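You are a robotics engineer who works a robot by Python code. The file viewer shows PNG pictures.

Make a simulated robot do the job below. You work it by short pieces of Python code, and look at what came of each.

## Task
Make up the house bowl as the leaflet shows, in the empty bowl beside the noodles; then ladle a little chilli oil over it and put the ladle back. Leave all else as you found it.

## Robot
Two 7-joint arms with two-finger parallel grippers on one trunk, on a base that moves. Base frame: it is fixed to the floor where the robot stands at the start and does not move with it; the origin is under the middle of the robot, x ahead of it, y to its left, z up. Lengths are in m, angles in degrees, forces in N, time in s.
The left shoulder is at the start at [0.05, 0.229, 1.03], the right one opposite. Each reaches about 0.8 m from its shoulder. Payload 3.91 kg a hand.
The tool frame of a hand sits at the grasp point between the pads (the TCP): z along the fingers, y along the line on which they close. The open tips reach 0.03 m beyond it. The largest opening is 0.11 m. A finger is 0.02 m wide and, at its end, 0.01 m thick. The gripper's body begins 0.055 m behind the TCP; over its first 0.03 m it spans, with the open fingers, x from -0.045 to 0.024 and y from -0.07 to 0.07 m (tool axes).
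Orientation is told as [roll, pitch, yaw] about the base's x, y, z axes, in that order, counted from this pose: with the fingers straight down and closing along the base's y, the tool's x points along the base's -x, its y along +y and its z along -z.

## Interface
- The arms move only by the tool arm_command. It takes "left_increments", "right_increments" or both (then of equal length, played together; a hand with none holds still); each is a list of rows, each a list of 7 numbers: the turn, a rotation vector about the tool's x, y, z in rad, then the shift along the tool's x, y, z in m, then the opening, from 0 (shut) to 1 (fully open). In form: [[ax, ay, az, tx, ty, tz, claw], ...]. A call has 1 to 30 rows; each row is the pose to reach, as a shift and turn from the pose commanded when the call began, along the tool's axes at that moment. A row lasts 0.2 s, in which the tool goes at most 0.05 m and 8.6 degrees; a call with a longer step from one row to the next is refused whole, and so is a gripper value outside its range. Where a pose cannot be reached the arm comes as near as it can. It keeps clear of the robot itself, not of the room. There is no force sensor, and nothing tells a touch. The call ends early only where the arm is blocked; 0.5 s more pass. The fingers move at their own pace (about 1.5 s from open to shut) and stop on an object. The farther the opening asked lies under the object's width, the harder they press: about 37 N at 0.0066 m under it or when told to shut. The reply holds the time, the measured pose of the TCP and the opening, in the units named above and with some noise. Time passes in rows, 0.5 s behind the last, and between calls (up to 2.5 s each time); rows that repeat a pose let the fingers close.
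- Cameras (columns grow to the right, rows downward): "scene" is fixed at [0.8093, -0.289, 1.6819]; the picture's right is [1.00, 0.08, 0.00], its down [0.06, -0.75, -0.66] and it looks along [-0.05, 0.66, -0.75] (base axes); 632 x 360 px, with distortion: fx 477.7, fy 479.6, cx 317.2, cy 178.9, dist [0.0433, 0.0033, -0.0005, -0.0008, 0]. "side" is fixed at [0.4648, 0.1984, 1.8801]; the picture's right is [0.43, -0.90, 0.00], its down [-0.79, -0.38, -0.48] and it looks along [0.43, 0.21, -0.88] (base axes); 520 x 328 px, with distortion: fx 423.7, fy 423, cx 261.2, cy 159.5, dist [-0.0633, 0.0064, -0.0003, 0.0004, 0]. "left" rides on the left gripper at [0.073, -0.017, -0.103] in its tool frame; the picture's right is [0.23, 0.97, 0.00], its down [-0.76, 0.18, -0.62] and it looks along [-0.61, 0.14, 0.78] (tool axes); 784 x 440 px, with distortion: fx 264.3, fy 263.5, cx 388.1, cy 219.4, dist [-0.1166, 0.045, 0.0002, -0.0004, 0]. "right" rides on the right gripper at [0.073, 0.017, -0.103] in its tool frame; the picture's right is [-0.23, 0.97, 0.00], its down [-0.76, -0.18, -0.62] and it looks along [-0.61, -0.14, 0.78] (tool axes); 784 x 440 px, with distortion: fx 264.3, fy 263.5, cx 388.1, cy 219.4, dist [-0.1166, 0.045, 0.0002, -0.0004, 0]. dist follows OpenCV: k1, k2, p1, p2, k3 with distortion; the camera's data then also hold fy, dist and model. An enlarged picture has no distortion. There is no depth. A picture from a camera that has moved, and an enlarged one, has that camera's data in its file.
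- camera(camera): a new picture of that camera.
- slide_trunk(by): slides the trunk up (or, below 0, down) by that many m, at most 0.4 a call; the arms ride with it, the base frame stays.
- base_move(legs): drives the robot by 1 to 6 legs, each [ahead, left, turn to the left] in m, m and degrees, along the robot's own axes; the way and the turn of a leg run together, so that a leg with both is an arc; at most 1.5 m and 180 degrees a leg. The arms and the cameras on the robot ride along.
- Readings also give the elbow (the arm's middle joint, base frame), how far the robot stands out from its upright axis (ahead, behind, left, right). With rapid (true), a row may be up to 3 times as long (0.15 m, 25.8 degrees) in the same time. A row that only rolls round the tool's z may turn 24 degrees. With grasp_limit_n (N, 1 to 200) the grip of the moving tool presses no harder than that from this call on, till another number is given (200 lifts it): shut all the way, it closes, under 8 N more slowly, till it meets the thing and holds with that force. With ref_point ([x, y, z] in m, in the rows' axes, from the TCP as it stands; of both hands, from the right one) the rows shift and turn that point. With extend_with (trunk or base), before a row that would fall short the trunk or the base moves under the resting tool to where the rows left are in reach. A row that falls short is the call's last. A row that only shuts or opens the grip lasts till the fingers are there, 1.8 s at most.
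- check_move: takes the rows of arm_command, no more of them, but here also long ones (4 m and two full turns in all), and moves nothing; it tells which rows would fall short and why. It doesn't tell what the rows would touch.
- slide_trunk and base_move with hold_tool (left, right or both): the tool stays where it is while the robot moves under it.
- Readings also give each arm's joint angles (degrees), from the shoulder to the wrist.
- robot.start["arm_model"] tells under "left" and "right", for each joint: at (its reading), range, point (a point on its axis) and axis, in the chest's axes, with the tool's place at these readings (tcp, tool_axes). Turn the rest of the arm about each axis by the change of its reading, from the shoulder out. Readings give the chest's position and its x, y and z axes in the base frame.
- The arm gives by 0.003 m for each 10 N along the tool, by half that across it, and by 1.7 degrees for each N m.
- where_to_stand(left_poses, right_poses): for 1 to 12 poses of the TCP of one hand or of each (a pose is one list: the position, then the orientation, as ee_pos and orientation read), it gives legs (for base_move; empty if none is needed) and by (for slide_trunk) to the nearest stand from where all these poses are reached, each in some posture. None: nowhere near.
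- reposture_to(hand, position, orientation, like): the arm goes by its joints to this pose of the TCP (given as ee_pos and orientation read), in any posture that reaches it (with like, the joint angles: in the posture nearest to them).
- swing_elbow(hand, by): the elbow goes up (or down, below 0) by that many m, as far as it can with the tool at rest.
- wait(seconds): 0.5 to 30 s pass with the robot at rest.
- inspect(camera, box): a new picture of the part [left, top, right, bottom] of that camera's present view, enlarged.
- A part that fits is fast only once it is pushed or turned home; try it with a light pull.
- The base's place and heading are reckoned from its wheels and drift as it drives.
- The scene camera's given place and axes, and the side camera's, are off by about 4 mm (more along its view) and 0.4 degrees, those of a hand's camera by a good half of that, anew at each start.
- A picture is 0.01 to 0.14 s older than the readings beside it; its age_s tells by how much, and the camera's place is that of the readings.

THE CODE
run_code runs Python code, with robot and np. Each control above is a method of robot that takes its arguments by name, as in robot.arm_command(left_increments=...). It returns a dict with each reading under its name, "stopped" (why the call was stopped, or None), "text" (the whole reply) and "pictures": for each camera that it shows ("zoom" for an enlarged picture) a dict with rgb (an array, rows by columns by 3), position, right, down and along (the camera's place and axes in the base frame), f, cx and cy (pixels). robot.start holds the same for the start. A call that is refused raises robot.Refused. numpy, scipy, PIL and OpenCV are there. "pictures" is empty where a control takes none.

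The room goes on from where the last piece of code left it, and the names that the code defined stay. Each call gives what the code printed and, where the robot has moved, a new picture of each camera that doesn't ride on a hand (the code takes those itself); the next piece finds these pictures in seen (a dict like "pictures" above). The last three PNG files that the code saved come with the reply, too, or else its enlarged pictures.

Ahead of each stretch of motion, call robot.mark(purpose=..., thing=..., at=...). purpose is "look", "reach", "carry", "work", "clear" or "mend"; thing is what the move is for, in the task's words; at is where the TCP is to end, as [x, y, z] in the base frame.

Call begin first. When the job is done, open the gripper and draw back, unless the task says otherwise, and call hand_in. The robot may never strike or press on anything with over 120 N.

Request:
begin()

```text
The code runs in /workdir/runs/start0.
time_s: 0.0
left_ee_pos: [0.2848, 0.3753, 1.0075]
left_orientation: [-0.1, 0.0, -0.2]
left_opening: 0.11
left_joint angles: [1.6, 95.3, 31.5, 123.7, 114.4, -113.7, 40.3]
left_elbow: [0.0672, 0.538, 1.0682]
right_ee_pos: [0.4088, 0.0717, 0.9963]
right_orientation: [0.0, 0.0, 0.0]
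right_opening: 0.11
right_joint angles: [107.2, 1.1, -82.1, 79.5, -74.3, 100.9, -98.9]
right_elbow: [0.3429, -0.2136, 1.1217]
trunk travel left (down, up): [-0.25, 0.253]
robot x, y, heading: [-0.0015, -0.0027, -0.0]
stands out: [0.455, 0.295, 0.602, 0.295]
chest position: [0.0002, 0.0003, 1.0297]
chest axes: [[1.0, 0.0, 0.0], [0.0, 1.0, 0.0], [0.0, 0.0, 1.0]]
at 0 s; pictures: scene, side
```

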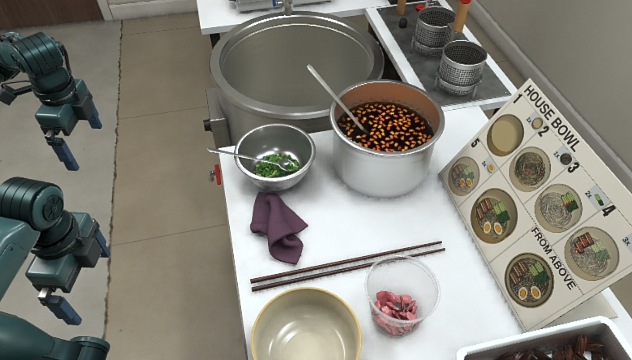

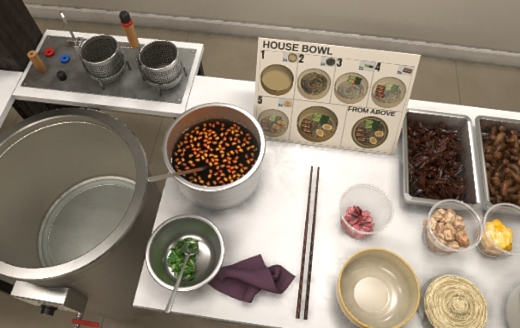

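```python
print(robot.start.keys())
print(robot.start['text'])
from PIL import Image
def save(p,name,scale=1):
    im=Image.fromarray(p['rgb'])
    if scale!=1: im=im.resize((int(im.width*scale),int(im.height*scale)),Image.LANCZOS)
    im.save(name)
r=robot.inspect(camera='side',box=[250,30,425,160])
print(r['pictures']['zoom']['rgb'].shape, {k:v for k,v in r['pictures']['zoom'].items() if k!='rgb'})
save(r['pictures']['zoom'],'a.png')
r=robot.inspect(camera='scene',box=[432,70,632,335])
save(r['pictures']['zoom'],'b.png')
r=robot.inspect(camera='side',box=[320,100,520,328])
save(r['pictures']['zoom'],'c.png')
```

```text
dict_keys(['stopped', 'text', 'time_s', 'left_ee_pos', 'left_orientation', 'left_opening', 'left_joint angles', 'left_elbow', 'right_ee_pos', 'right_orientation', 'right_opening', 'right_joint angles', 'right_elbow', 'trunk travel left (down, up)', 'robot x, y, heading', 'stands out', 'chest position', 'chest axes', 'pictures', 'arm_model'])
time_s: 0.0
left_ee_pos: [0.2848, 0.3753, 1.0075]
left_orientation: [-0.1, 0.0, -0.2]
left_opening: 0.11
left_joint angles: [1.6, 95.3, 31.5, 123.7, 114.4, -113.7, 40.3]
left_elbow: [0.0672, 0.538, 1.0682]
right_ee_pos: [0.4088, 0.0717, 0.9963]
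right_orientation: [0.0, 0.0, 0.0]
right_opening: 0.11
right_joint angles: [107.2, 1.1, -82.1, 79.5, -74.3, 100.9, -98.9]
right_elbow: [0.3429, -0.2136, 1.1217]
trunk travel left (down, up): [-0.25, 0.253]
robot x, y, heading: [-0.0015, -0.0027, -0.0]
stands out: [0.455, 0.295, 0.602, 0.295]
chest position: [0.0002, 0.0003, 1.0297]
chest axes: [[1.0, 0.0, 0.0], [0.0, 1.0, 0.0], [0.0, 0.0, 1.0]]
(327, 520, 3) {'position': array([0.4648, 0.1984, 1.8801]), 'right': array([ 0.4331, -0.9014,  0.    ]), 'down': array([-0.7909, -0.38  , -0.4796]), 'along': array([ 0.4323,  0.2077, -0.8775]), 'f': 1049.4, 'cx': 68.0, 'cy': 326.0, 'age_s': 0.115}
at 0 s; pictures: a.png, b.png, c.png
```

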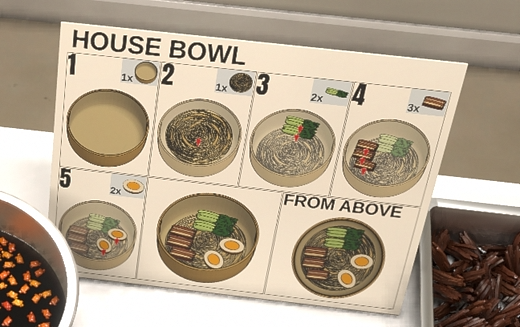

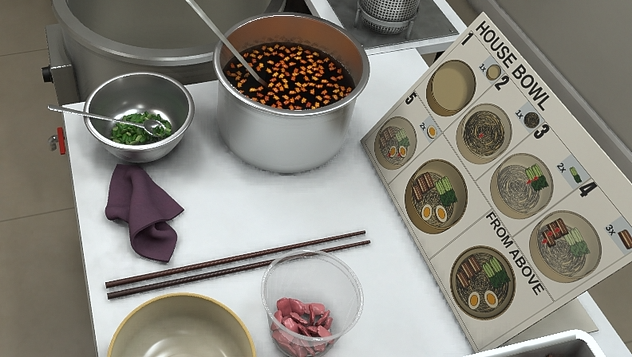

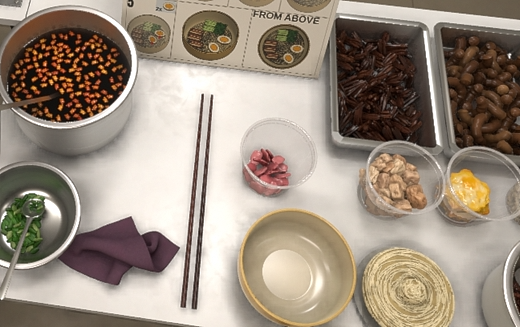

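```python
r=robot.inspect(camera='side',box=[254,45,344,102]); A=r['pictures']['zoom']['rgb']
r=robot.inspect(camera='side',box=[330,55,420,112]); B=r['pictures']['zoom']['rgb']
r=robot.inspect(camera='side',box=[254,92,344,149]); C=r['pictures']['zoom']['rgb']
r=robot.inspect(camera='side',box=[325,98,415,155]); D=r['pictures']['zoom']['rgb']
print(A.shape,B.shape,C.shape,D.shape)
h=min(x.shape[0] for x in (A,B,C,D));w=min(x.shape[1] for x in (A,B,C,D))
Image.fromarray(np.vstack([np.hstack([A[:h,:w],B[:h,:w]]),np.hstack([C[:h,:w],D[:h,:w]])])).save('a.png')
L0=robot.camera(camera='left')['pictures']['left'];save(L0,'b.png')
R0=robot.camera(camera='right')['pictures']['right'];save(R0,'c.png')
print({k:v for k,v in R0.items() if k!='rgb'})
print(robot.start['arm_model'])
```

```text
(327, 520, 3) (327, 520, 3) (327, 520, 3) (327, 520, 3)
{'position': array([0.3371, 0.0876, 1.0984]), 'right': array([ 2.270e-01,  9.739e-01, -5.000e-04]), 'down': array([ 0.762 , -0.1772,  0.6229]), 'along': array([ 0.6065, -0.1417, -0.7824]), 'f': 264.3, 'cx': 388.1, 'cy': 219.4, 'fy': 263.5, 'dist': array([-0.1166,  0.045 ,  0.0002, -0.0004,  0.    ]), 'model': 'radial', 'age_s': 0.119}
{'left': {'at': [1.63, 95.3, 31.48, 123.71, 114.45, -113.66, 40.28], 'range': [[-66.0, 170.0], [-23.0, 147.0], [-147.0, 147.0], [2.0, 144.0], [-164.0, 164.0], [-115.0, 115.0], [-172.0, 172.0]], 'point': [[0.05, 0.1646, 0.0], [0.05, 0.229, 0.0], [0.0498, 0.3216, 0.0086], [0.0659, 0.5367, 0.0395], [0.1422, 0.4958, 0.0856], [0.2847, 0.3749, 0.1675], [0.2847, 0.3749, 0.1125]], 'axis': [[0.0, -1.0, 0.0], [0.9996, 0.0, 0.0285], [0.0026, -0.9957, -0.0923], [0.5462, 0.0787, -0.8339], [-0.6982, 0.5927, -0.4014], [-0.6473, -0.7623, 0.0003], [0.0001, 0.0003, 1.0]], 'slides': [False, False, False, False, False, False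, False], 'tcp': [0.2846, 0.3749, -0.0225], 'tool_axes': [[-1.0, 0.001, 0.0001], [0.001, 1.0, -0.0003], [-0.0001, -0.0003, -1.0]]}, 'right': {'at': [107.21, 1.13, -82.06, 79.47, -74.3, 100.92, -98.95], 'range': [[-66.0, 170.0], [-23.0, 147.0], [-147.0, 147.0], [2.0, 144.0], [-164.0, 164.0], [-115.0, 115.0], [-172.0, 172.0]], 'point': [[0.05, -0.1646, 0.0], [0.05, -0.229, 0.0], [0.1388, -0.2308, 0.0275], [0.3456, -0.2153, 0.0944], [0.3792, -0.1262, 0.1179], [0.4103, 0.0716, 0.1566], [0.4103, 0.0716, 0.1016]], 'axis': [[0.0, -1.0, 0.0], [0.2958, 0.0, -0.9552], [0.9551, -0.0198, 0.2958], [-0.2956, -0.138, 0.9453], [0.1528, 0.9699, 0.1894], [-0.9878, 0.1556, 0.0], [0.0, 0.0, -1.0]], 'slides': [False, False, False, False, False, False, False], 'tcp': [0.4103, 0.0716, -0.0334], 'tool_axes': [[-1.0, 0.0001, 0.0], [0.0001, 1.0, 0.0], [0.0, 0.0, -1.0]]}}
at 0 s; pictures: a.png, b.png, c.png
```

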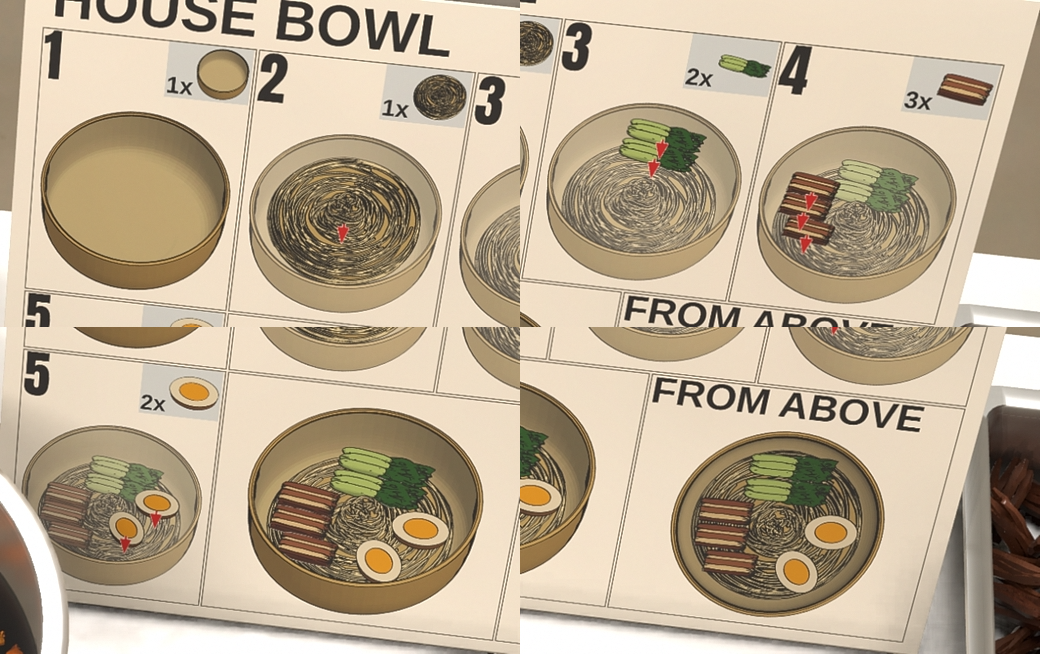

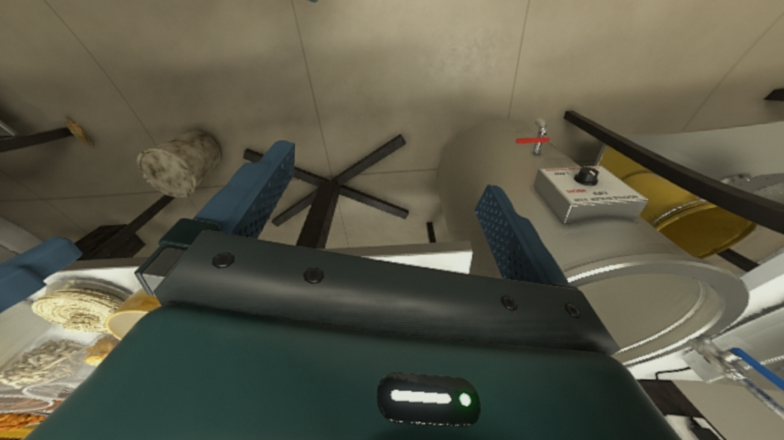

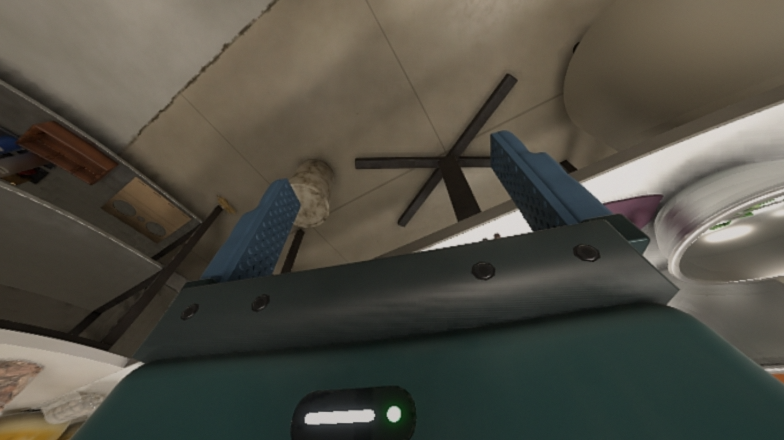

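```python
r=robot.inspect(camera='left',box=[0,240,200,440]); Image.fromarray(r['pictures']['zoom']['rgb'][::-1,::-1]).save('a.png')
r=robot.inspect(camera='right',box=[0,300,180,440]); Image.fromarray(r['pictures']['zoom']['rgb'][::-1,::-1]).save('b.png')
S0=robot.camera(camera='side')['pictures']['side'];save(S0,'c.png',2.5)
C0=robot.camera(camera='scene')['pictures']['scene']
print({k:v for k,v in S0.items() if k!='rgb'})
print({k:v for k,v in C0.items() if k!='rgb'})
```

```text
{'position': array([0.4648, 0.1984, 1.8801]), 'right': array([ 0.4331, -0.9014,  0.    ]), 'down': array([-0.7909, -0.38  , -0.4796]), 'along': array([ 0.4323,  0.2077, -0.8775]), 'f': 423.7, 'cx': 261.2, 'cy': 159.5, 'fy': 423.0, 'dist': array([-0.0633,  0.0064, -0.0003,  0.0004,  0.    ]), 'model': 'radial', 'age_s': 0.115}
{'position': array([ 0.8093, -0.289 ,  1.6819]), 'right': array([0.997 , 0.0779, 0.    ]), 'down': array([ 0.0587, -0.7507, -0.658 ]), 'along': array([-0.0513,  0.656 , -0.753 ]), 'f': 477.7, 'cx': 317.2, 'cy': 178.9, 'fy': 479.6, 'dist': array([ 0.0433,  0.0033, -0.0005, -0.0008,  0.    ]), 'model': 'radial', 'age_s': 0.094}
at 0 s; pictures: a.png, b.png, c.png
```

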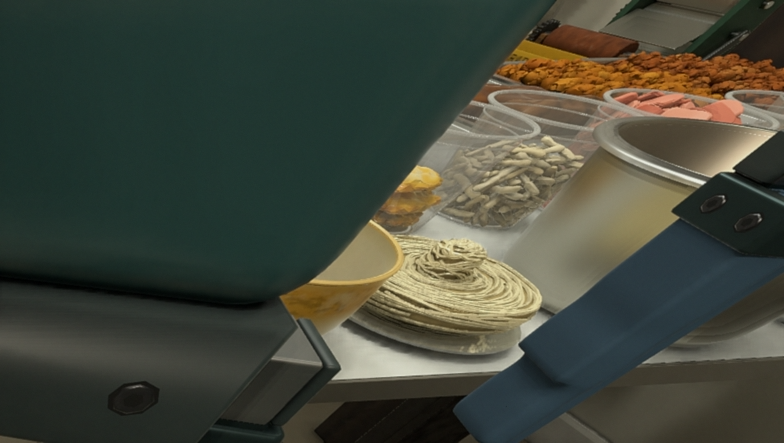

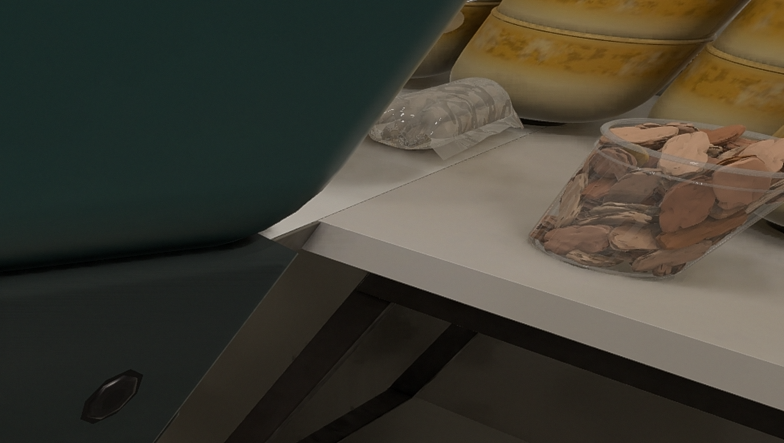

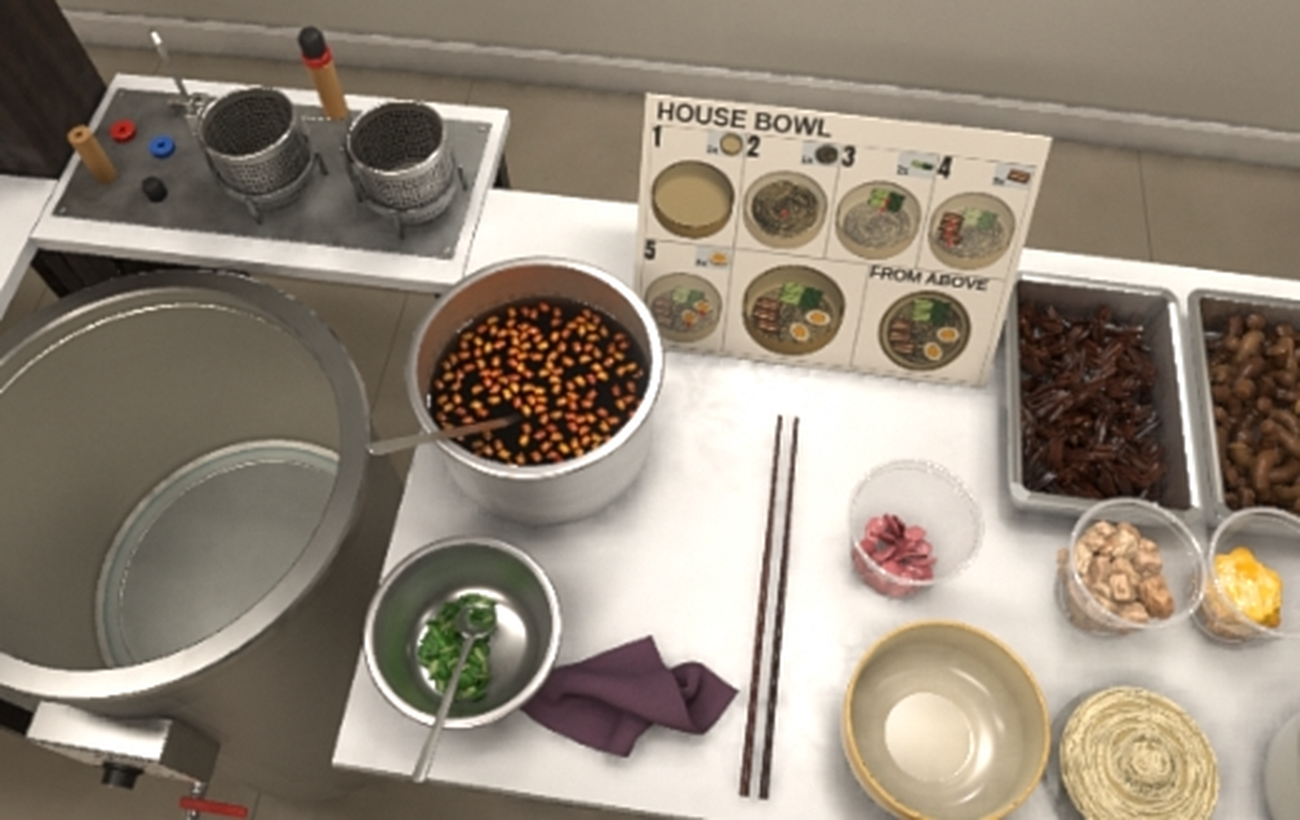

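```python
import cv2
from scipy.spatial.transform import Rotation as Rot
def Kd(p):
    K=np.array([[p['f'],0,p['cx']],[0,p.get('fy',p['f']),p['cy']],[0,0,1.]])
    d=np.array(p.get('dist',np.zeros(5)),float)
    return K,d
def Rc(p): return np.array([p['right'],p['down'],p['along']],float)
def ray(p,uv):
    K,d=Kd(p)
    n=cv2.undistortPointsIter(np.array(uv,float).reshape(1,1,2),K,d,None,None,(cv2.TERM_CRITERIA_COUNT|cv2.TERM_CRITERIA_EPS,100,1e-9)).ravel()
    v=Rc(p).T@np.array([n[0],n[1],1.]); return np.array(p['position'],float),v/np.linalg.norm(v)
def onz(p,uv,z):
    o,v=ray(p,uv); return o+v*(z-o[2])/v[2]
def proj(p,X):
    X=np.atleast_2d(np.array(X,float)); K,d=Kd(p)
    c=(X-np.array(p['position']))@Rc(p).T
    uv,_=cv2.projectPoints(c.reshape(-1,1,3),np.zeros(3),np.zeros(3),K,d); return uv.reshape(-1,2)
def tri(*obs):
    A=np.zeros((3,3));b=np.zeros(3);rs=[]
    for p,uv in obs:
        o,v=ray(p,uv);M=np.eye(3)-np.outer(v,v);A+=M;b+=M@o;rs.append((o,M))
    X=np.linalg.solve(A,b)
    return X.round(4),[round(float(np.linalg.norm(M@(X-o))),4) for o,M in rs]
def zoom(cam,box,name=None,scale=1):
    p=robot.inspect(camera=cam,box=box)['pictures']['zoom']
    if name: save(p,name,scale)
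    return p
np.set_printoptions(precision=4,suppress=True)
print('chopstick far tips',tri((S0,(780/2.5,416/2.5)),(C0,(442,242))),tri((S0,(796/2.5,417/2.5)),(C0,(445,249))))
print('chopstick near',tri((S0,(744/2.5,796/2.5)),(C0,(251,281))),tri((S0,(764/2.5,798/2.5)),(C0,(252,289))))
print('ladle end',tri((S0,(370/2.5,450/2.5)),(C0,(308,66))))
print('ladle at oil',tri((S0,(520/2.5,420/2.5)),(C0,(367,133))))
print('leaflet TL',tri((S0,(647/2.5,94/2.5)),(C0,(530,79))))
print('spoon end',tri((S0,(417/2.5,779/2.5)),(C0,(208,150))))
save(C0,'a.png',2)
Z1=zoom('scene',[290,50,460,200],'b.png',2)
Z2=zoom('side',[135,95,275,215],'c.png',2)
```

```text
chopstick far tips (array([1.0339, 0.311 , 0.8106]), [0.0003, 0.0003]) (array([1.0392, 0.2936, 0.8115]), [0.0012, 0.0012])
chopstick near (array([0.6366, 0.1841, 0.8119]), [0.0007, 0.0007]) (array([0.6425, 0.1658, 0.8139]), [0.0002, 0.0002])
ladle end (array([0.7208, 0.5976, 1.0443]), [0.0016, 0.0016])
ladle at oil (array([0.8631, 0.5435, 0.9019]), [0.0008, 0.0008])
leaflet TL (array([1.1851, 0.5517, 1.0696]), [0.0021, 0.0021])
spoon end (array([0.5066, 0.4482, 0.9133]), [0.0015, 0.0015])
at 0 s; pictures: a.png, b.png, c.png
```

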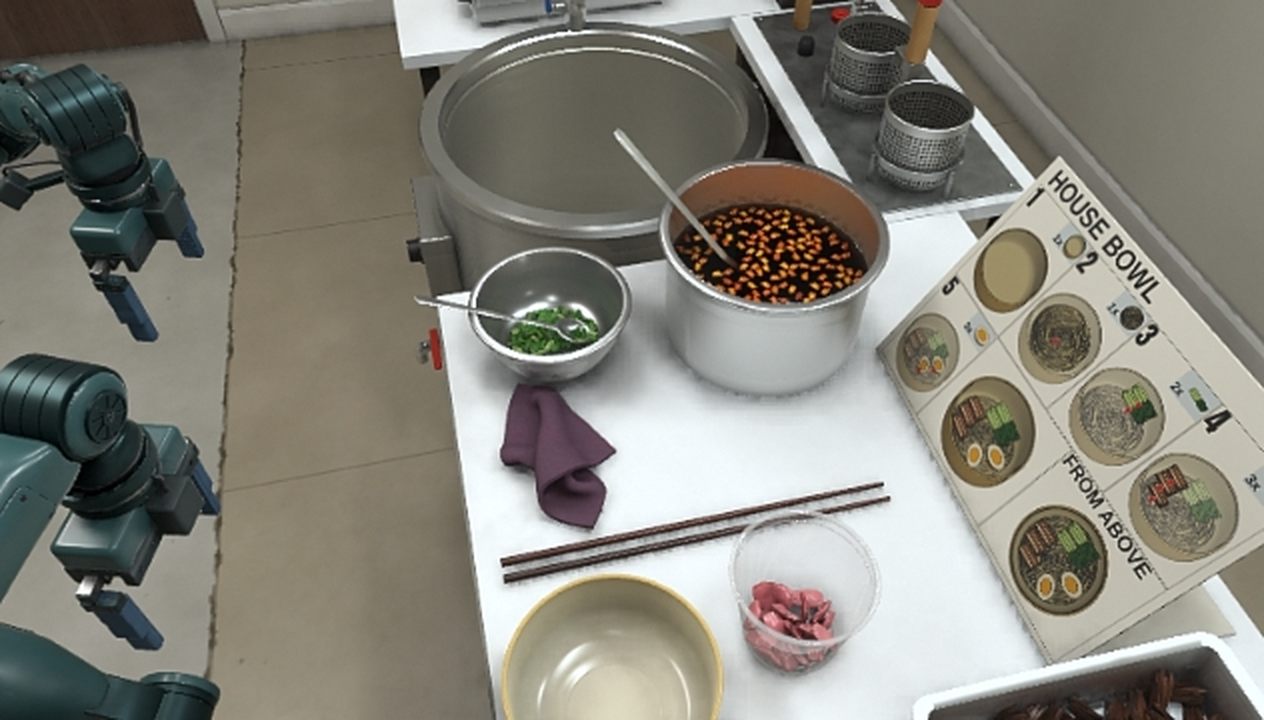

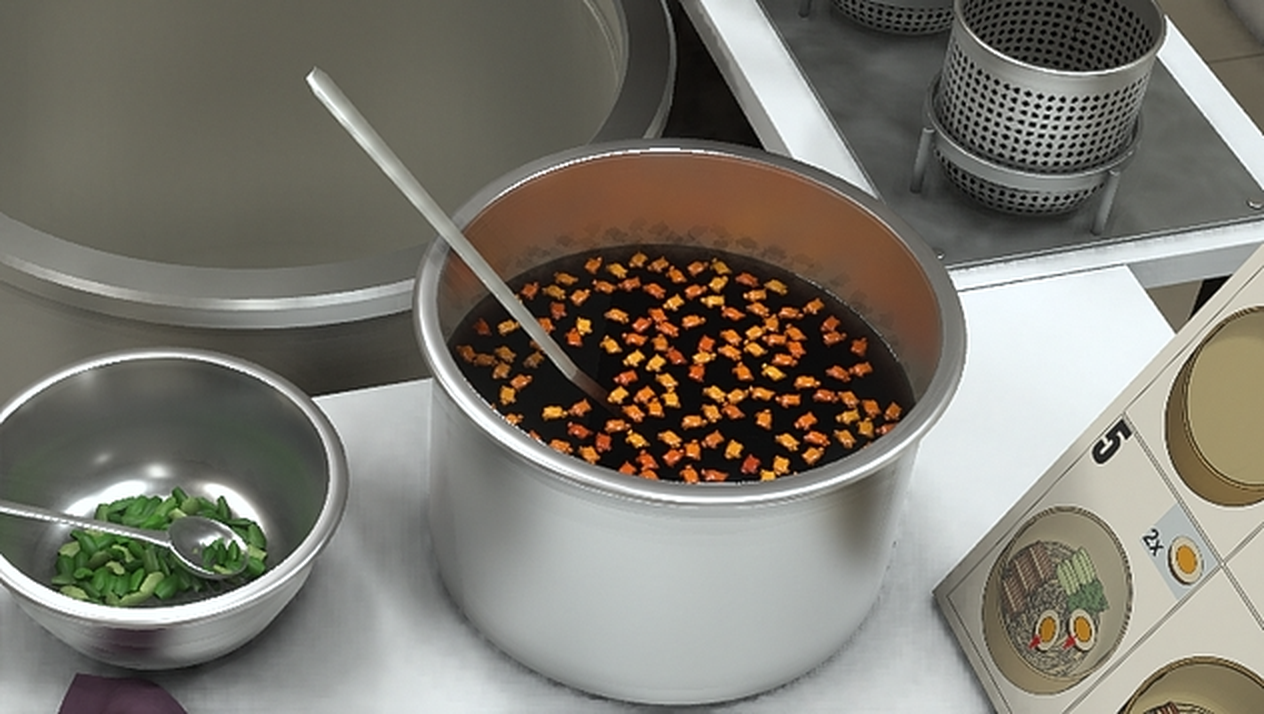

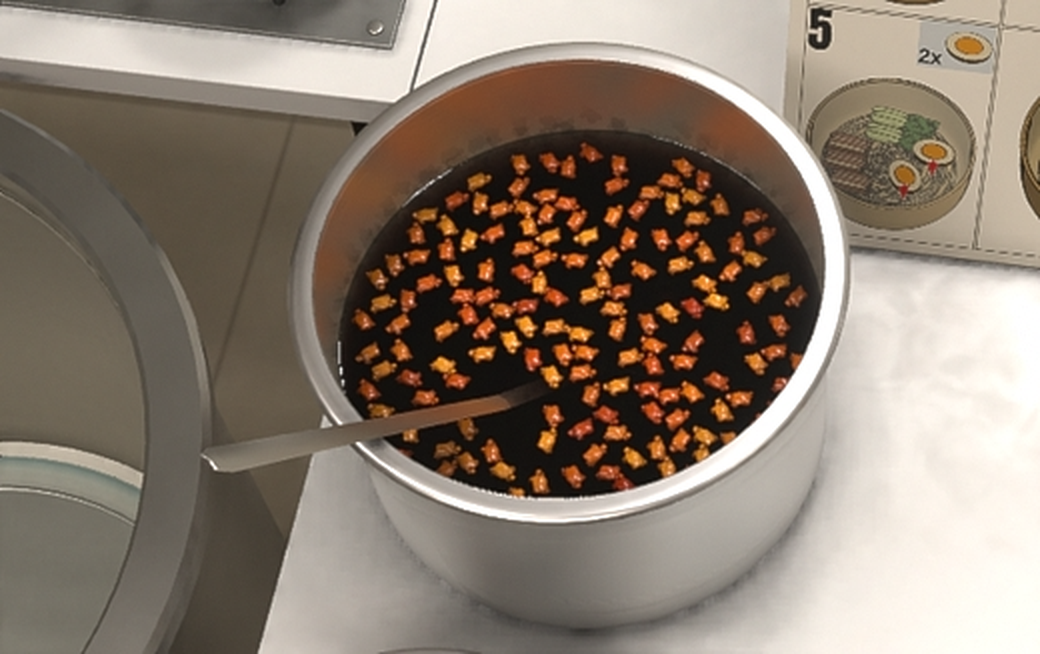

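```python
for uv in [(334,765),(690,818),(480,190),(1290,272)]: print('edge',onz(S0,np.array(uv)/2.5,0.808))
for uv in [(436,295),(492,715),(960,212),(1262,675)]: print('edgeC',onz(C0,np.array(uv)/2,0.808))
for nm,uv in dict(bowlbase=(928,738),noodle=(1145,765),cup=(897,570),spr=(465,650)).items(): print(nm,onz(S0,np.array(uv)/2.5,0.82))
p=zoom('left',[520,140,784,440]); Image.fromarray(p['rgb'][::-1,::-1]).resize((1568,886)).save('a.png')
p=zoom('right',[0,60,330,330]); Image.fromarray(p['rgb'][::-1,::-1]).resize((1568,886)).save('b.png')
p=zoom('left',[0,290,140,440]); Image.fromarray(p['rgb'][::-1,::-1]).resize((1568,886)).save('c.png')
```

```text
edge [0.4875 0.5567 0.808 ]
edge [0.5958 0.2222 0.808 ]
edge [1.1746 0.7888 0.808 ]
edge [ 1.507  -0.1953  0.808 ]
edgeC [0.4873 0.5589 0.808 ]
edgeC [0.654  0.0327 0.808 ]
edgeC [1.1808 0.7751 0.808 ]
edgeC [1.3601 0.1298 0.808 ]
bowlbase [0.7618 0.0423 0.82  ]
noodle [ 0.827  -0.1604  0.82  ]
cup [0.9128 0.1287 0.82  ]
spr [0.6421 0.4953 0.82  ]
at 0 s; pictures: a.png, b.png, c.png
```

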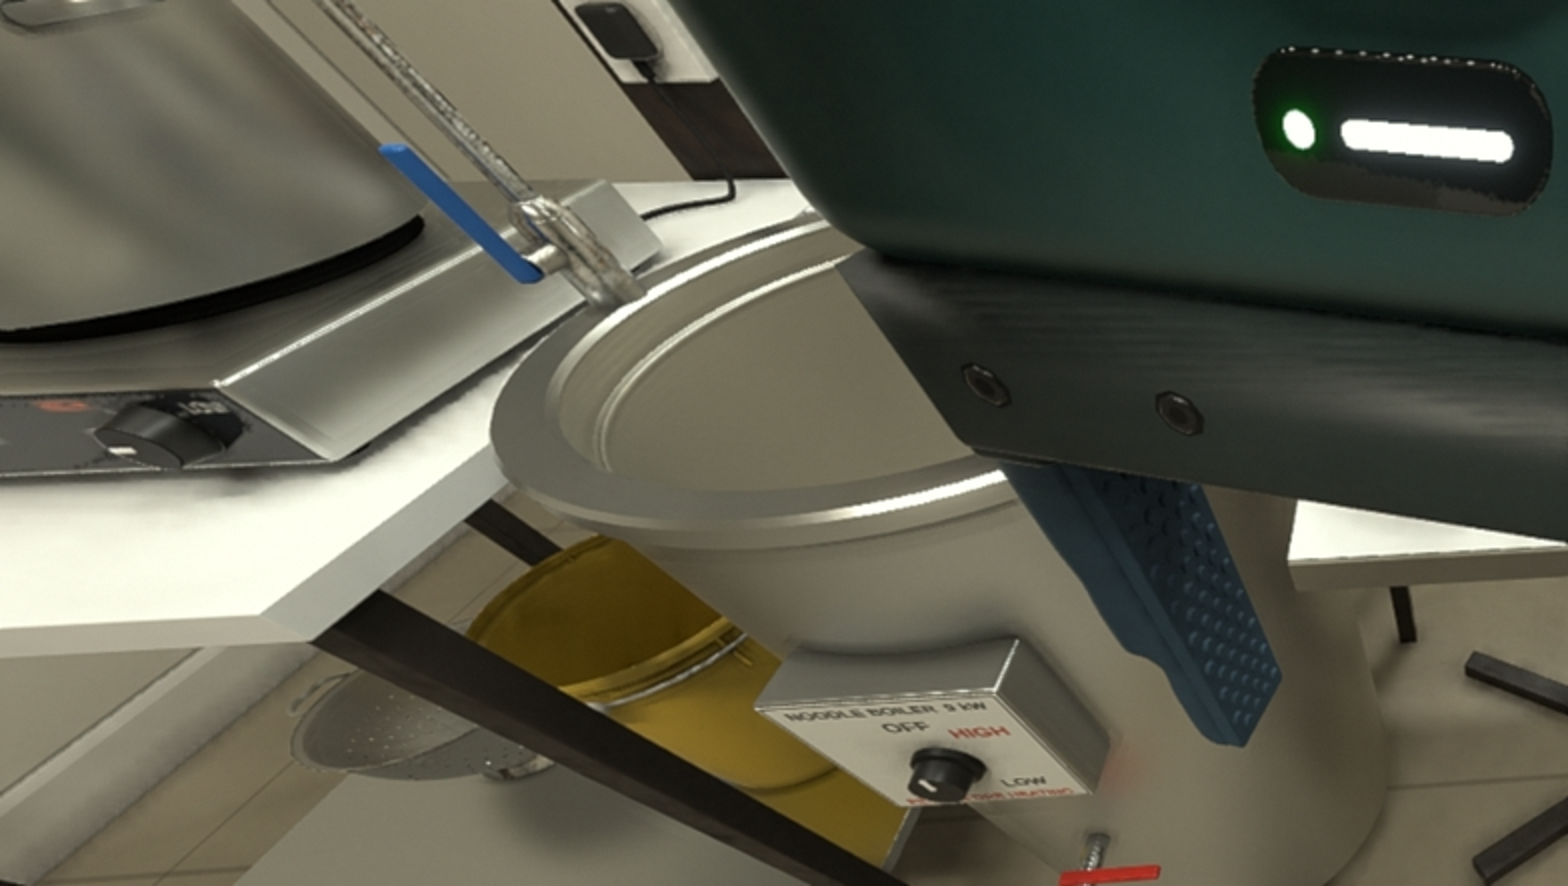

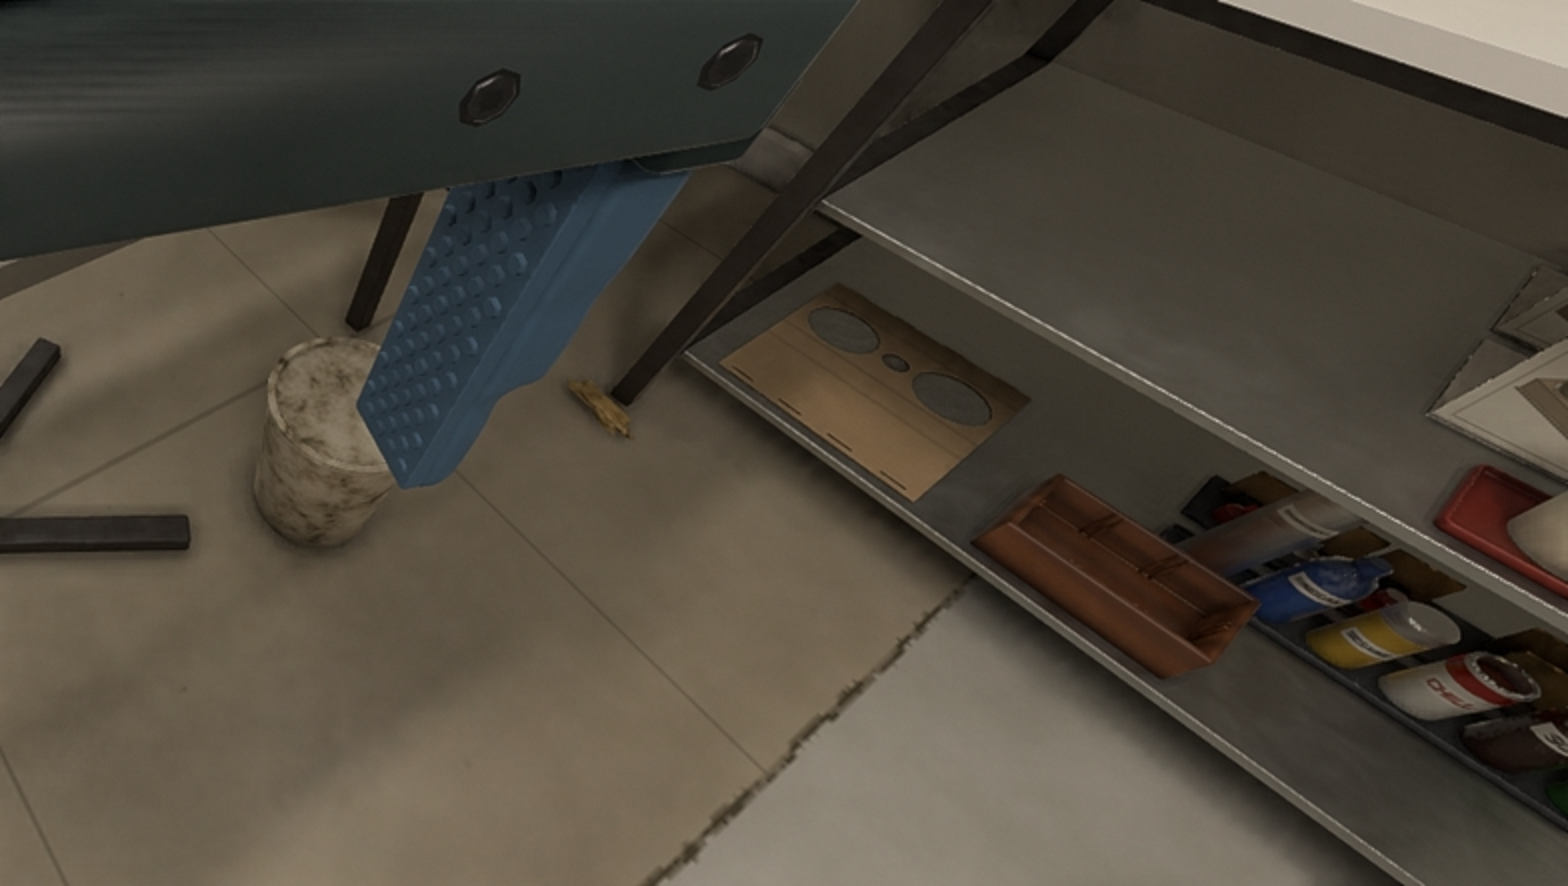

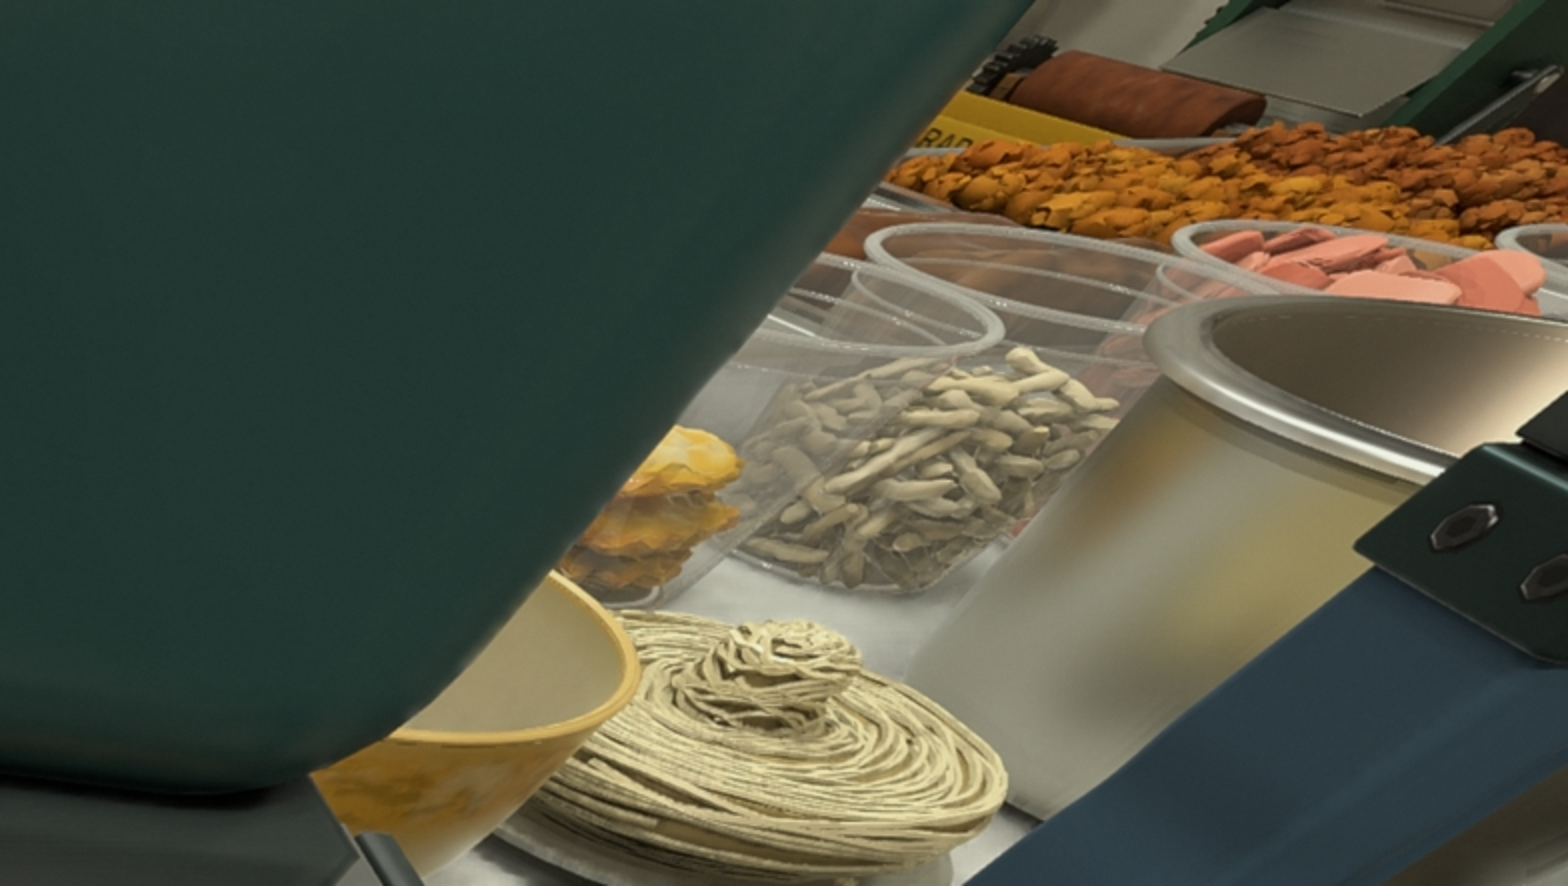

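```python
P0=np.array([0.4874,0.558,0.808]); TH=np.radians(17.5)
nn=np.array([np.cos(TH),np.sin(TH),0]); uu=np.array([np.sin(TH),-np.cos(TH),0])
def sd(X): X=np.array(X,float); return np.array([(X-P0)@uu,(X-P0)@nn,X[2]])
def xyz(s,d,z): X=P0+s*uu+d*nn; X[2]=z; return X
for nm,uv in dict(f1=(355,163),f2=(512,75),f3=(400,224),hub=(450,163),bucket=(312,160),leg=(222,207),leg2=(288,270)).items(): print(nm,sd(onz(R0,uv,0.02)))
for nm,uv in dict(f1=(247,153),f2=(403,137),f3=(408,213),f4=(275,222),bucket=(205,140),leg=(72,130),boiler=(490,118)).items(): print(nm,sd(onz(L0,uv,0.02)))
from scipy.optimize import least_squares
def fit_circle(obs,x0,fix={}):
    # obs: list of (pic,[uv...]); horizontal circle x,y,z,r
    def res(x):
        x=x.copy()
        for k,v in fix.items(): x[k]=v
        out=[]
        for p,uvs in obs:
            for uv in uvs:
                X=onz(p,uv,x[2]); out.append(np.hypot(*(X[:2]-x[:2]))-x[3])
        return out
    s=least_squares(res,np.array(x0,float)); x=s.x
    for k,v in fix.items(): x[k]=v
    return x,np.abs(s.fun).max()
ZB1=zoom('side',[325,235,520,328],'a.png',2.5)
ZB2=zoom('scene',[235,270,385,360],'b.png',2)
```

```text
f1 [0.8037 0.0992 0.02  ]
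f2 [0.0834 0.0909 0.02  ]
f3 [0.8028 0.5126 0.02  ]
hub [0.4355 0.3155 0.02  ]
bucket [ 0.9607 -0.0134  0.02  ]
leg [ 1.5472 -0.0608  0.02  ]
leg2 [1.5926 0.4845 0.02  ]
f1 [0.7846 0.1082 0.02  ]
f2 [0.0787 0.0984 0.02  ]
f3 [0.0711 0.5082 0.02  ]
f4 [0.7905 0.5132 0.02  ]
bucket [0.9546 0.0272 0.02  ]
leg [ 1.5164 -0.0651  0.02  ]
boiler [-0.2854  0.0384  0.02  ]
at 0 s; pictures: a.png, b.png
```

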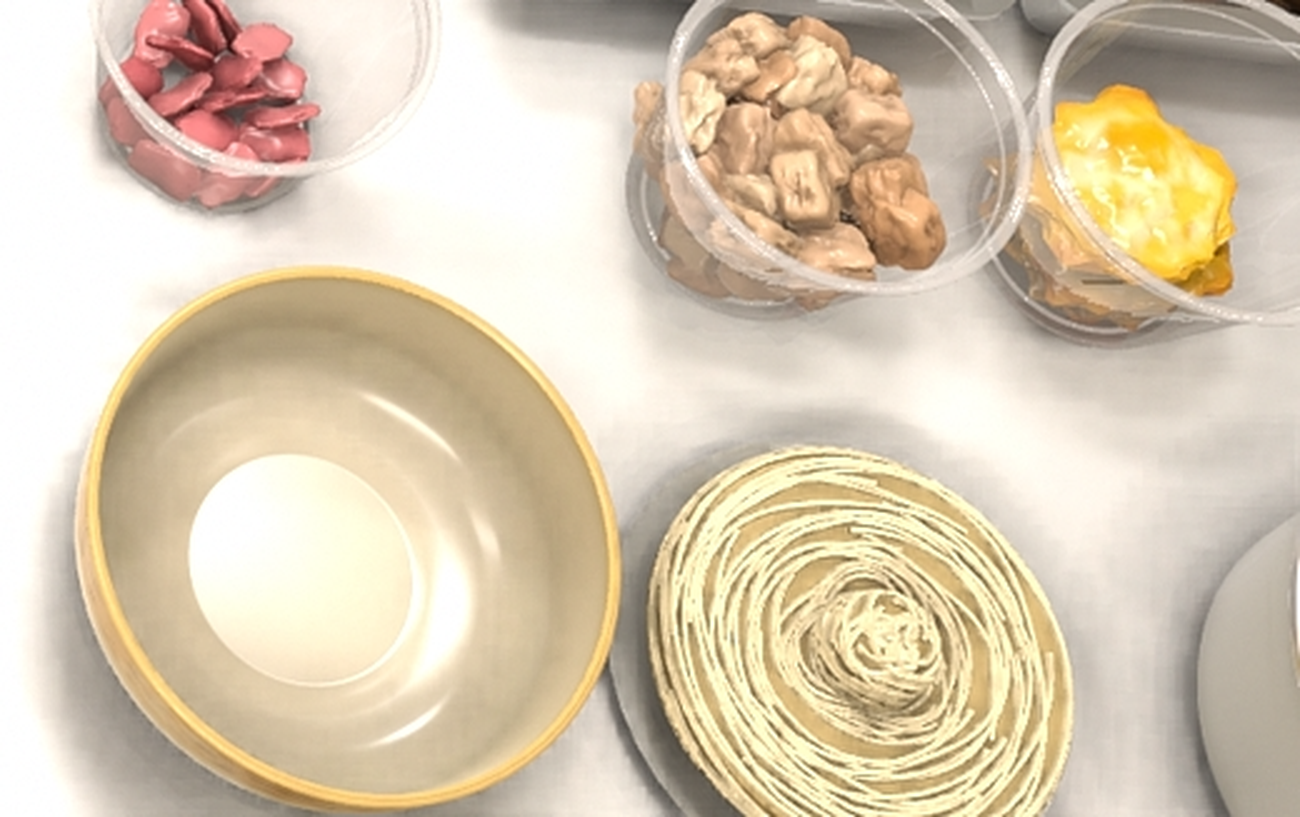

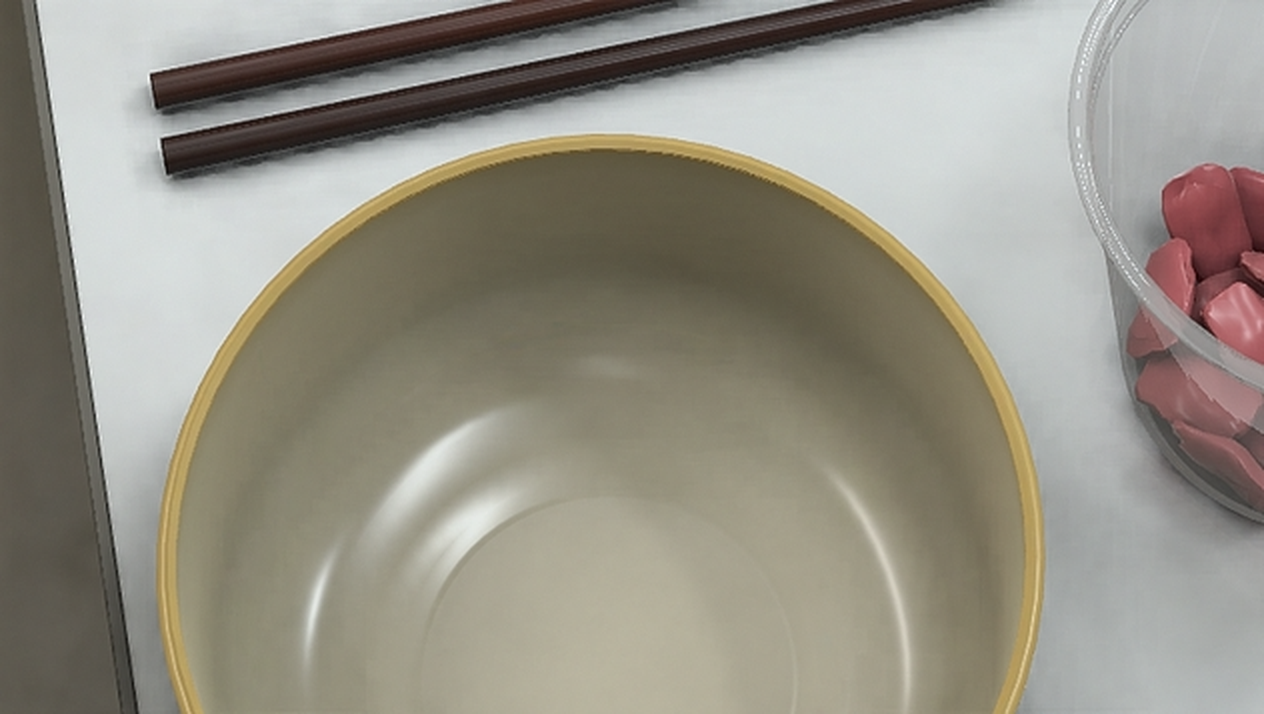

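```python
rimS=np.array([(320,266),(430,291),(530,360),(595,462),(621,570),(600,670),(525,762),(390,809),(260,780),(150,680),(95,560),(92,460),(135,358),(220,288)])/2.5
rimC=np.array([(600,134),(760,160),(900,237),(1000,370),(1044,560),(1023,700),(430,166),(300,250),(200,385),(158,560),(178,700)])/2
bowl,e=fit_circle([(ZB1,rimS),(ZB2,rimC)],[0.76,0.04,0.88,0.1]);print('bowl rim',bowl,e,sd(bowl[:3]))
botS=np.array([(290,454),(370,485),(414,580),(385,660),(315,687),(230,655),(189,560),(215,485)])/2.5
botC=np.array([(605,497),(720,535),(795,660),(490,540),(425,650)])/2
bb,e=fit_circle([(ZB1,botS),(ZB2,botC)],[0.76,0.04,0.82,0.04]);print('bowl bottom',bb,e)
ZL=zoom('left',[20,270,140,340]); Image.fromarray(ZL['rgb'][::-1,::-1]).resize((1568,886)).save('a.png')
potC=np.array([(660,137),(800,155),(910,220),(965,320),(945,405),(850,475),(690,503),(540,470),(440,390),(413,300),(450,215),(540,160)])/2
potS=np.array([(590,42),(720,68),(815,150),(851,270),(825,380),(730,475),(560,523),(420,490),(325,410),(288,290),(325,170),(440,75)])/2
pot,e=fit_circle([(Z1,potC),(Z2,potS)],[0.89,0.55,0.96,0.12]);print('pot rim',pot,e,sd(pot[:3]))
print(ZL['rgb'].shape)
```

```text
bowl rim [0.7647 0.0423 0.8954 0.0936] 0.0015152740862142966 [0.5752 0.1094 0.8954]
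bowl bottom [0.7651 0.0418 0.8145 0.0431] 0.0009245767395800672
pot rim [0.9026 0.5397 0.9656 0.1299] 0.0035458349909926468 [0.1423 0.3905 0.9656]
(443, 784, 3)
at 0 s; pictures: a.png
```

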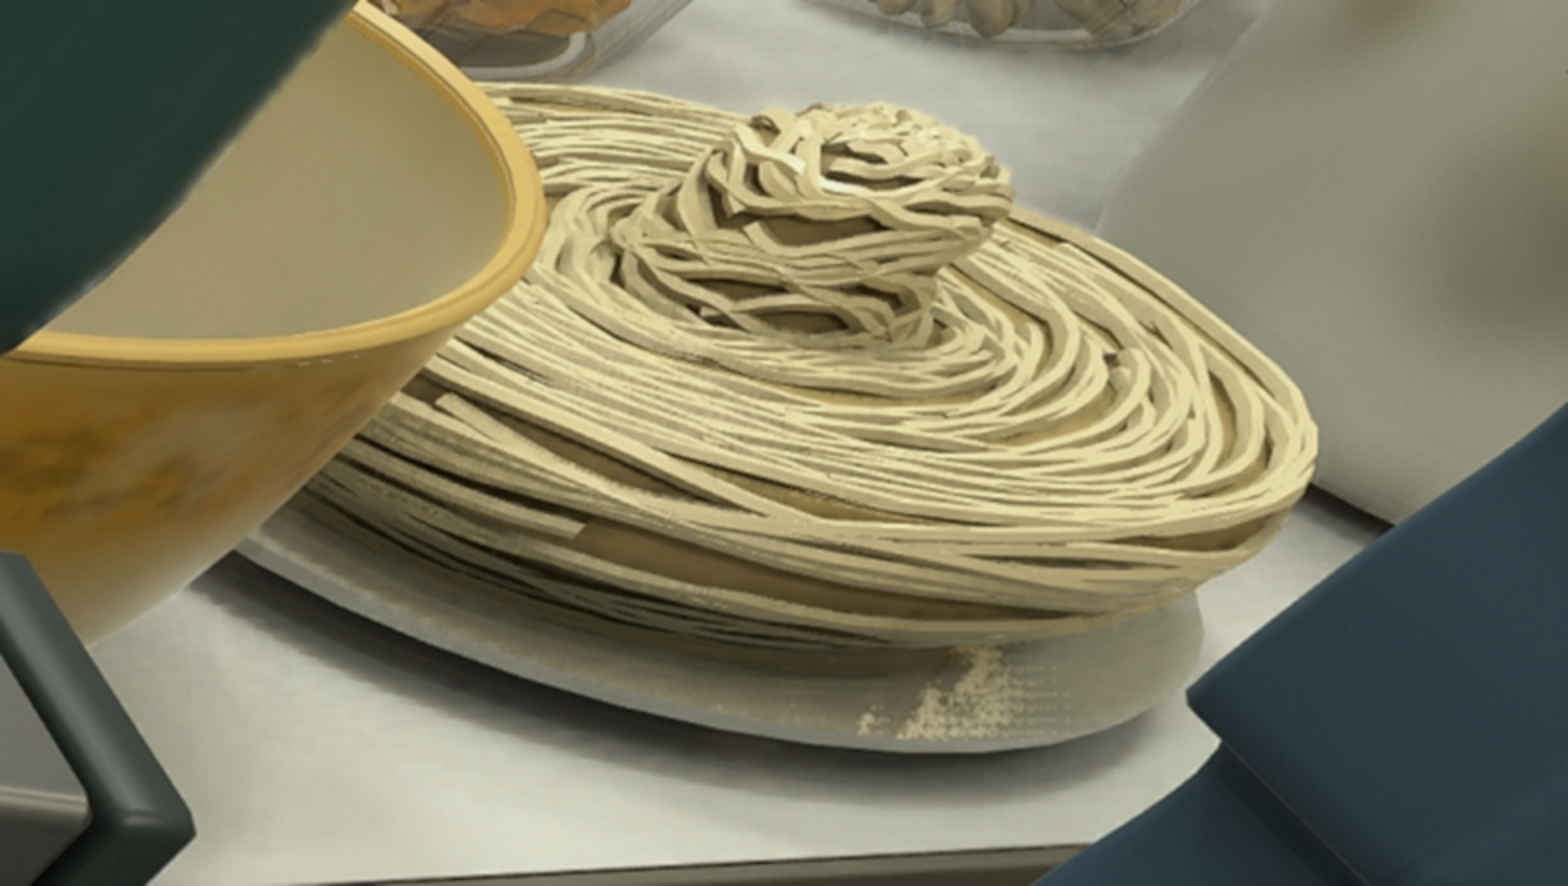

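```python
def fl(uv,sc=2,W=784,H=443): return (W-1-uv[0]/sc,H-1-uv[1]/sc)
print('knot top',tri((ZB1,(893/2.5,630/2.5)),(ZL,fl((872,135)))))
nS=np.array([(830,447),(950,490),(1040,590),(1074,700),(1050,805),(690,510),(660,600),(690,730),(750,800)])/2.5
nL=[fl(x) for x in [(500,88),(700,110),(1050,220),(1230,335),(1315,440),(1250,525),(1000,545),(750,520),(500,430)]]
nest,e=fit_circle([(ZB1,nS),(ZL,nL)],[0.82,-0.15,0.85,0.07]);print(nest,e,sd(nest[:3]))
# steel pot beside the noodles
RD=np.diag([-1.,1.,-1.])
def RofO(o): return Rot.from_euler('xyz',o,degrees=True).as_matrix()@RD
def OofR(R): return Rot.from_matrix(R@RD.T).as_euler('xyz',degrees=True)
AM=robot.start['arm_model']
def fk(hand,q,chest=(np.array([0,0,1.03]),np.eye(3)),full=False):
    m=AM[hand];T=np.eye(4);pts=[]
    for i in range(7):
        a=np.array(m['axis'][i]);p=np.array(m['point'][i]);pts.append((T@np.r_[p,1])[:3])
        Ri=Rot.from_rotvec(a/np.linalg.norm(a)*np.radians(q[i]-m['at'][i])).as_matrix()
        Ti=np.eye(4);Ti[:3,:3]=Ri;Ti[:3,3]=p-Ri@p;T=T@Ti
    pos=(T@np.r_[m['tcp'],1])[:3];R=T[:3,:3]@np.array(m['tool_axes']).T
    c,A=chest
    if full: return c+A@pos,A@R,[c+A@x for x in pts]
    return c+A@pos,A@R
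def chest_of(r): return np.array(r['chest position']),np.array(r['chest axes']).T
def chest_at(s,d,head,z=1.03): return xyz(s,d,z),Rot.from_euler('z',head,degrees=True).as_matrix()
def ik(hand,pos,R,q0,chest,w=0.002):
    rg=np.array(AM[hand]['range']);q0=np.clip(q0,rg[:,0]+.01,rg[:,1]-.01)
    def res(q):
        p,Rq=fk(hand,q,chest)
        return np.r_[(p-pos)*10,Rot.from_matrix(Rq@R.T).as_rotvec()*2,w*np.radians(q-q0)]
    s=least_squares(res,q0,bounds=(rg[:,0],rg[:,1]))
    return s.x,np.linalg.norm(s.fun[:3])/10,np.degrees(np.linalg.norm(s.fun[3:6])/2)
print(fk('right',robot.start['right_joint angles']))
for dz in (1.03,1.15,1.25):
  ch=chest_at(0.66,-0.37,17.5,dz)
  for nm,X,o in [('look',xyz(0.85,0.05,1.2),[0,-20,17.5]),('nood',xyz(0.78,0.1,0.88),[0,0,17.5]),('bowl',xyz(0.575,0.11,0.88),[0,0,17.5])]:
    q,e1,e2=ik('right',X,RofO(o),np.array(robot.start['right_joint angles']),ch);print(dz,nm,q.round(0),round(e1,4),round(e2,2),sd(fk('right',q,ch,True)[2][3]))
```

```text
knot top (array([ 0.8261, -0.1495,  0.8596]), [0.0025, 0.0025])
[ 0.8237 -0.1515  0.832   0.0755] 0.0053771723614007005 [0.7778 0.1073 0.832 ]
(array([0.4101, 0.0718, 0.9962]), array([[-1.    ,  0.0002, -0.0001],
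       [ 0.0002,  1.    , -0.0006],
       [ 0.0001, -0.0006, -1.    ]]))
1.03 look [ 130.   38.  -77.   89.  -74.  115. -124.] 0.0 0.0 [ 1.0634 -0.1254  1.1979]
1.03 nood [  96.   33.  -90.   97.  -85.   92. -116.] 0.0 0.0 [ 1.0402 -0.05    1.0566]
1.03 bowl [  96.   -4.  -91.   66.  -84.   91. -111.] 0.0 0.0 [ 0.8489 -0.0137  1.0627]
1.15 look [ 114.   47.  -74.  110.  -81.  107. -115.] 0.0 0.0 [ 1.1011 -0.1146  1.2466]
1.15 nood [  86.   32.  -99.   95.  -94.   79. -116.] 0.0 0.0 [ 1.0357 -0.0471  1.1279]
1.15 bowl [  85.   -5.  -99.   64.  -91.   80. -111.] 0.0 0.0 [ 0.844 -0.014  1.121]
1.25 look [ 105.   52.  -81.  121.  -90.   96. -111.] 0.0 0.0 [ 1.1216 -0.1223  1.3072]
1.25 nood [  77.   28. -105.   87. -101.   69. -117.] 0.0 0.0 [ 1.0177 -0.0454  1.1828]
1.25 bowl [  75.   -8. -104.   54.  -95.   72. -115.] 0.0 0.0 [ 0.8241 -0.028   1.1664]
at 0 s; pictures: none, as the robot has not moved
```

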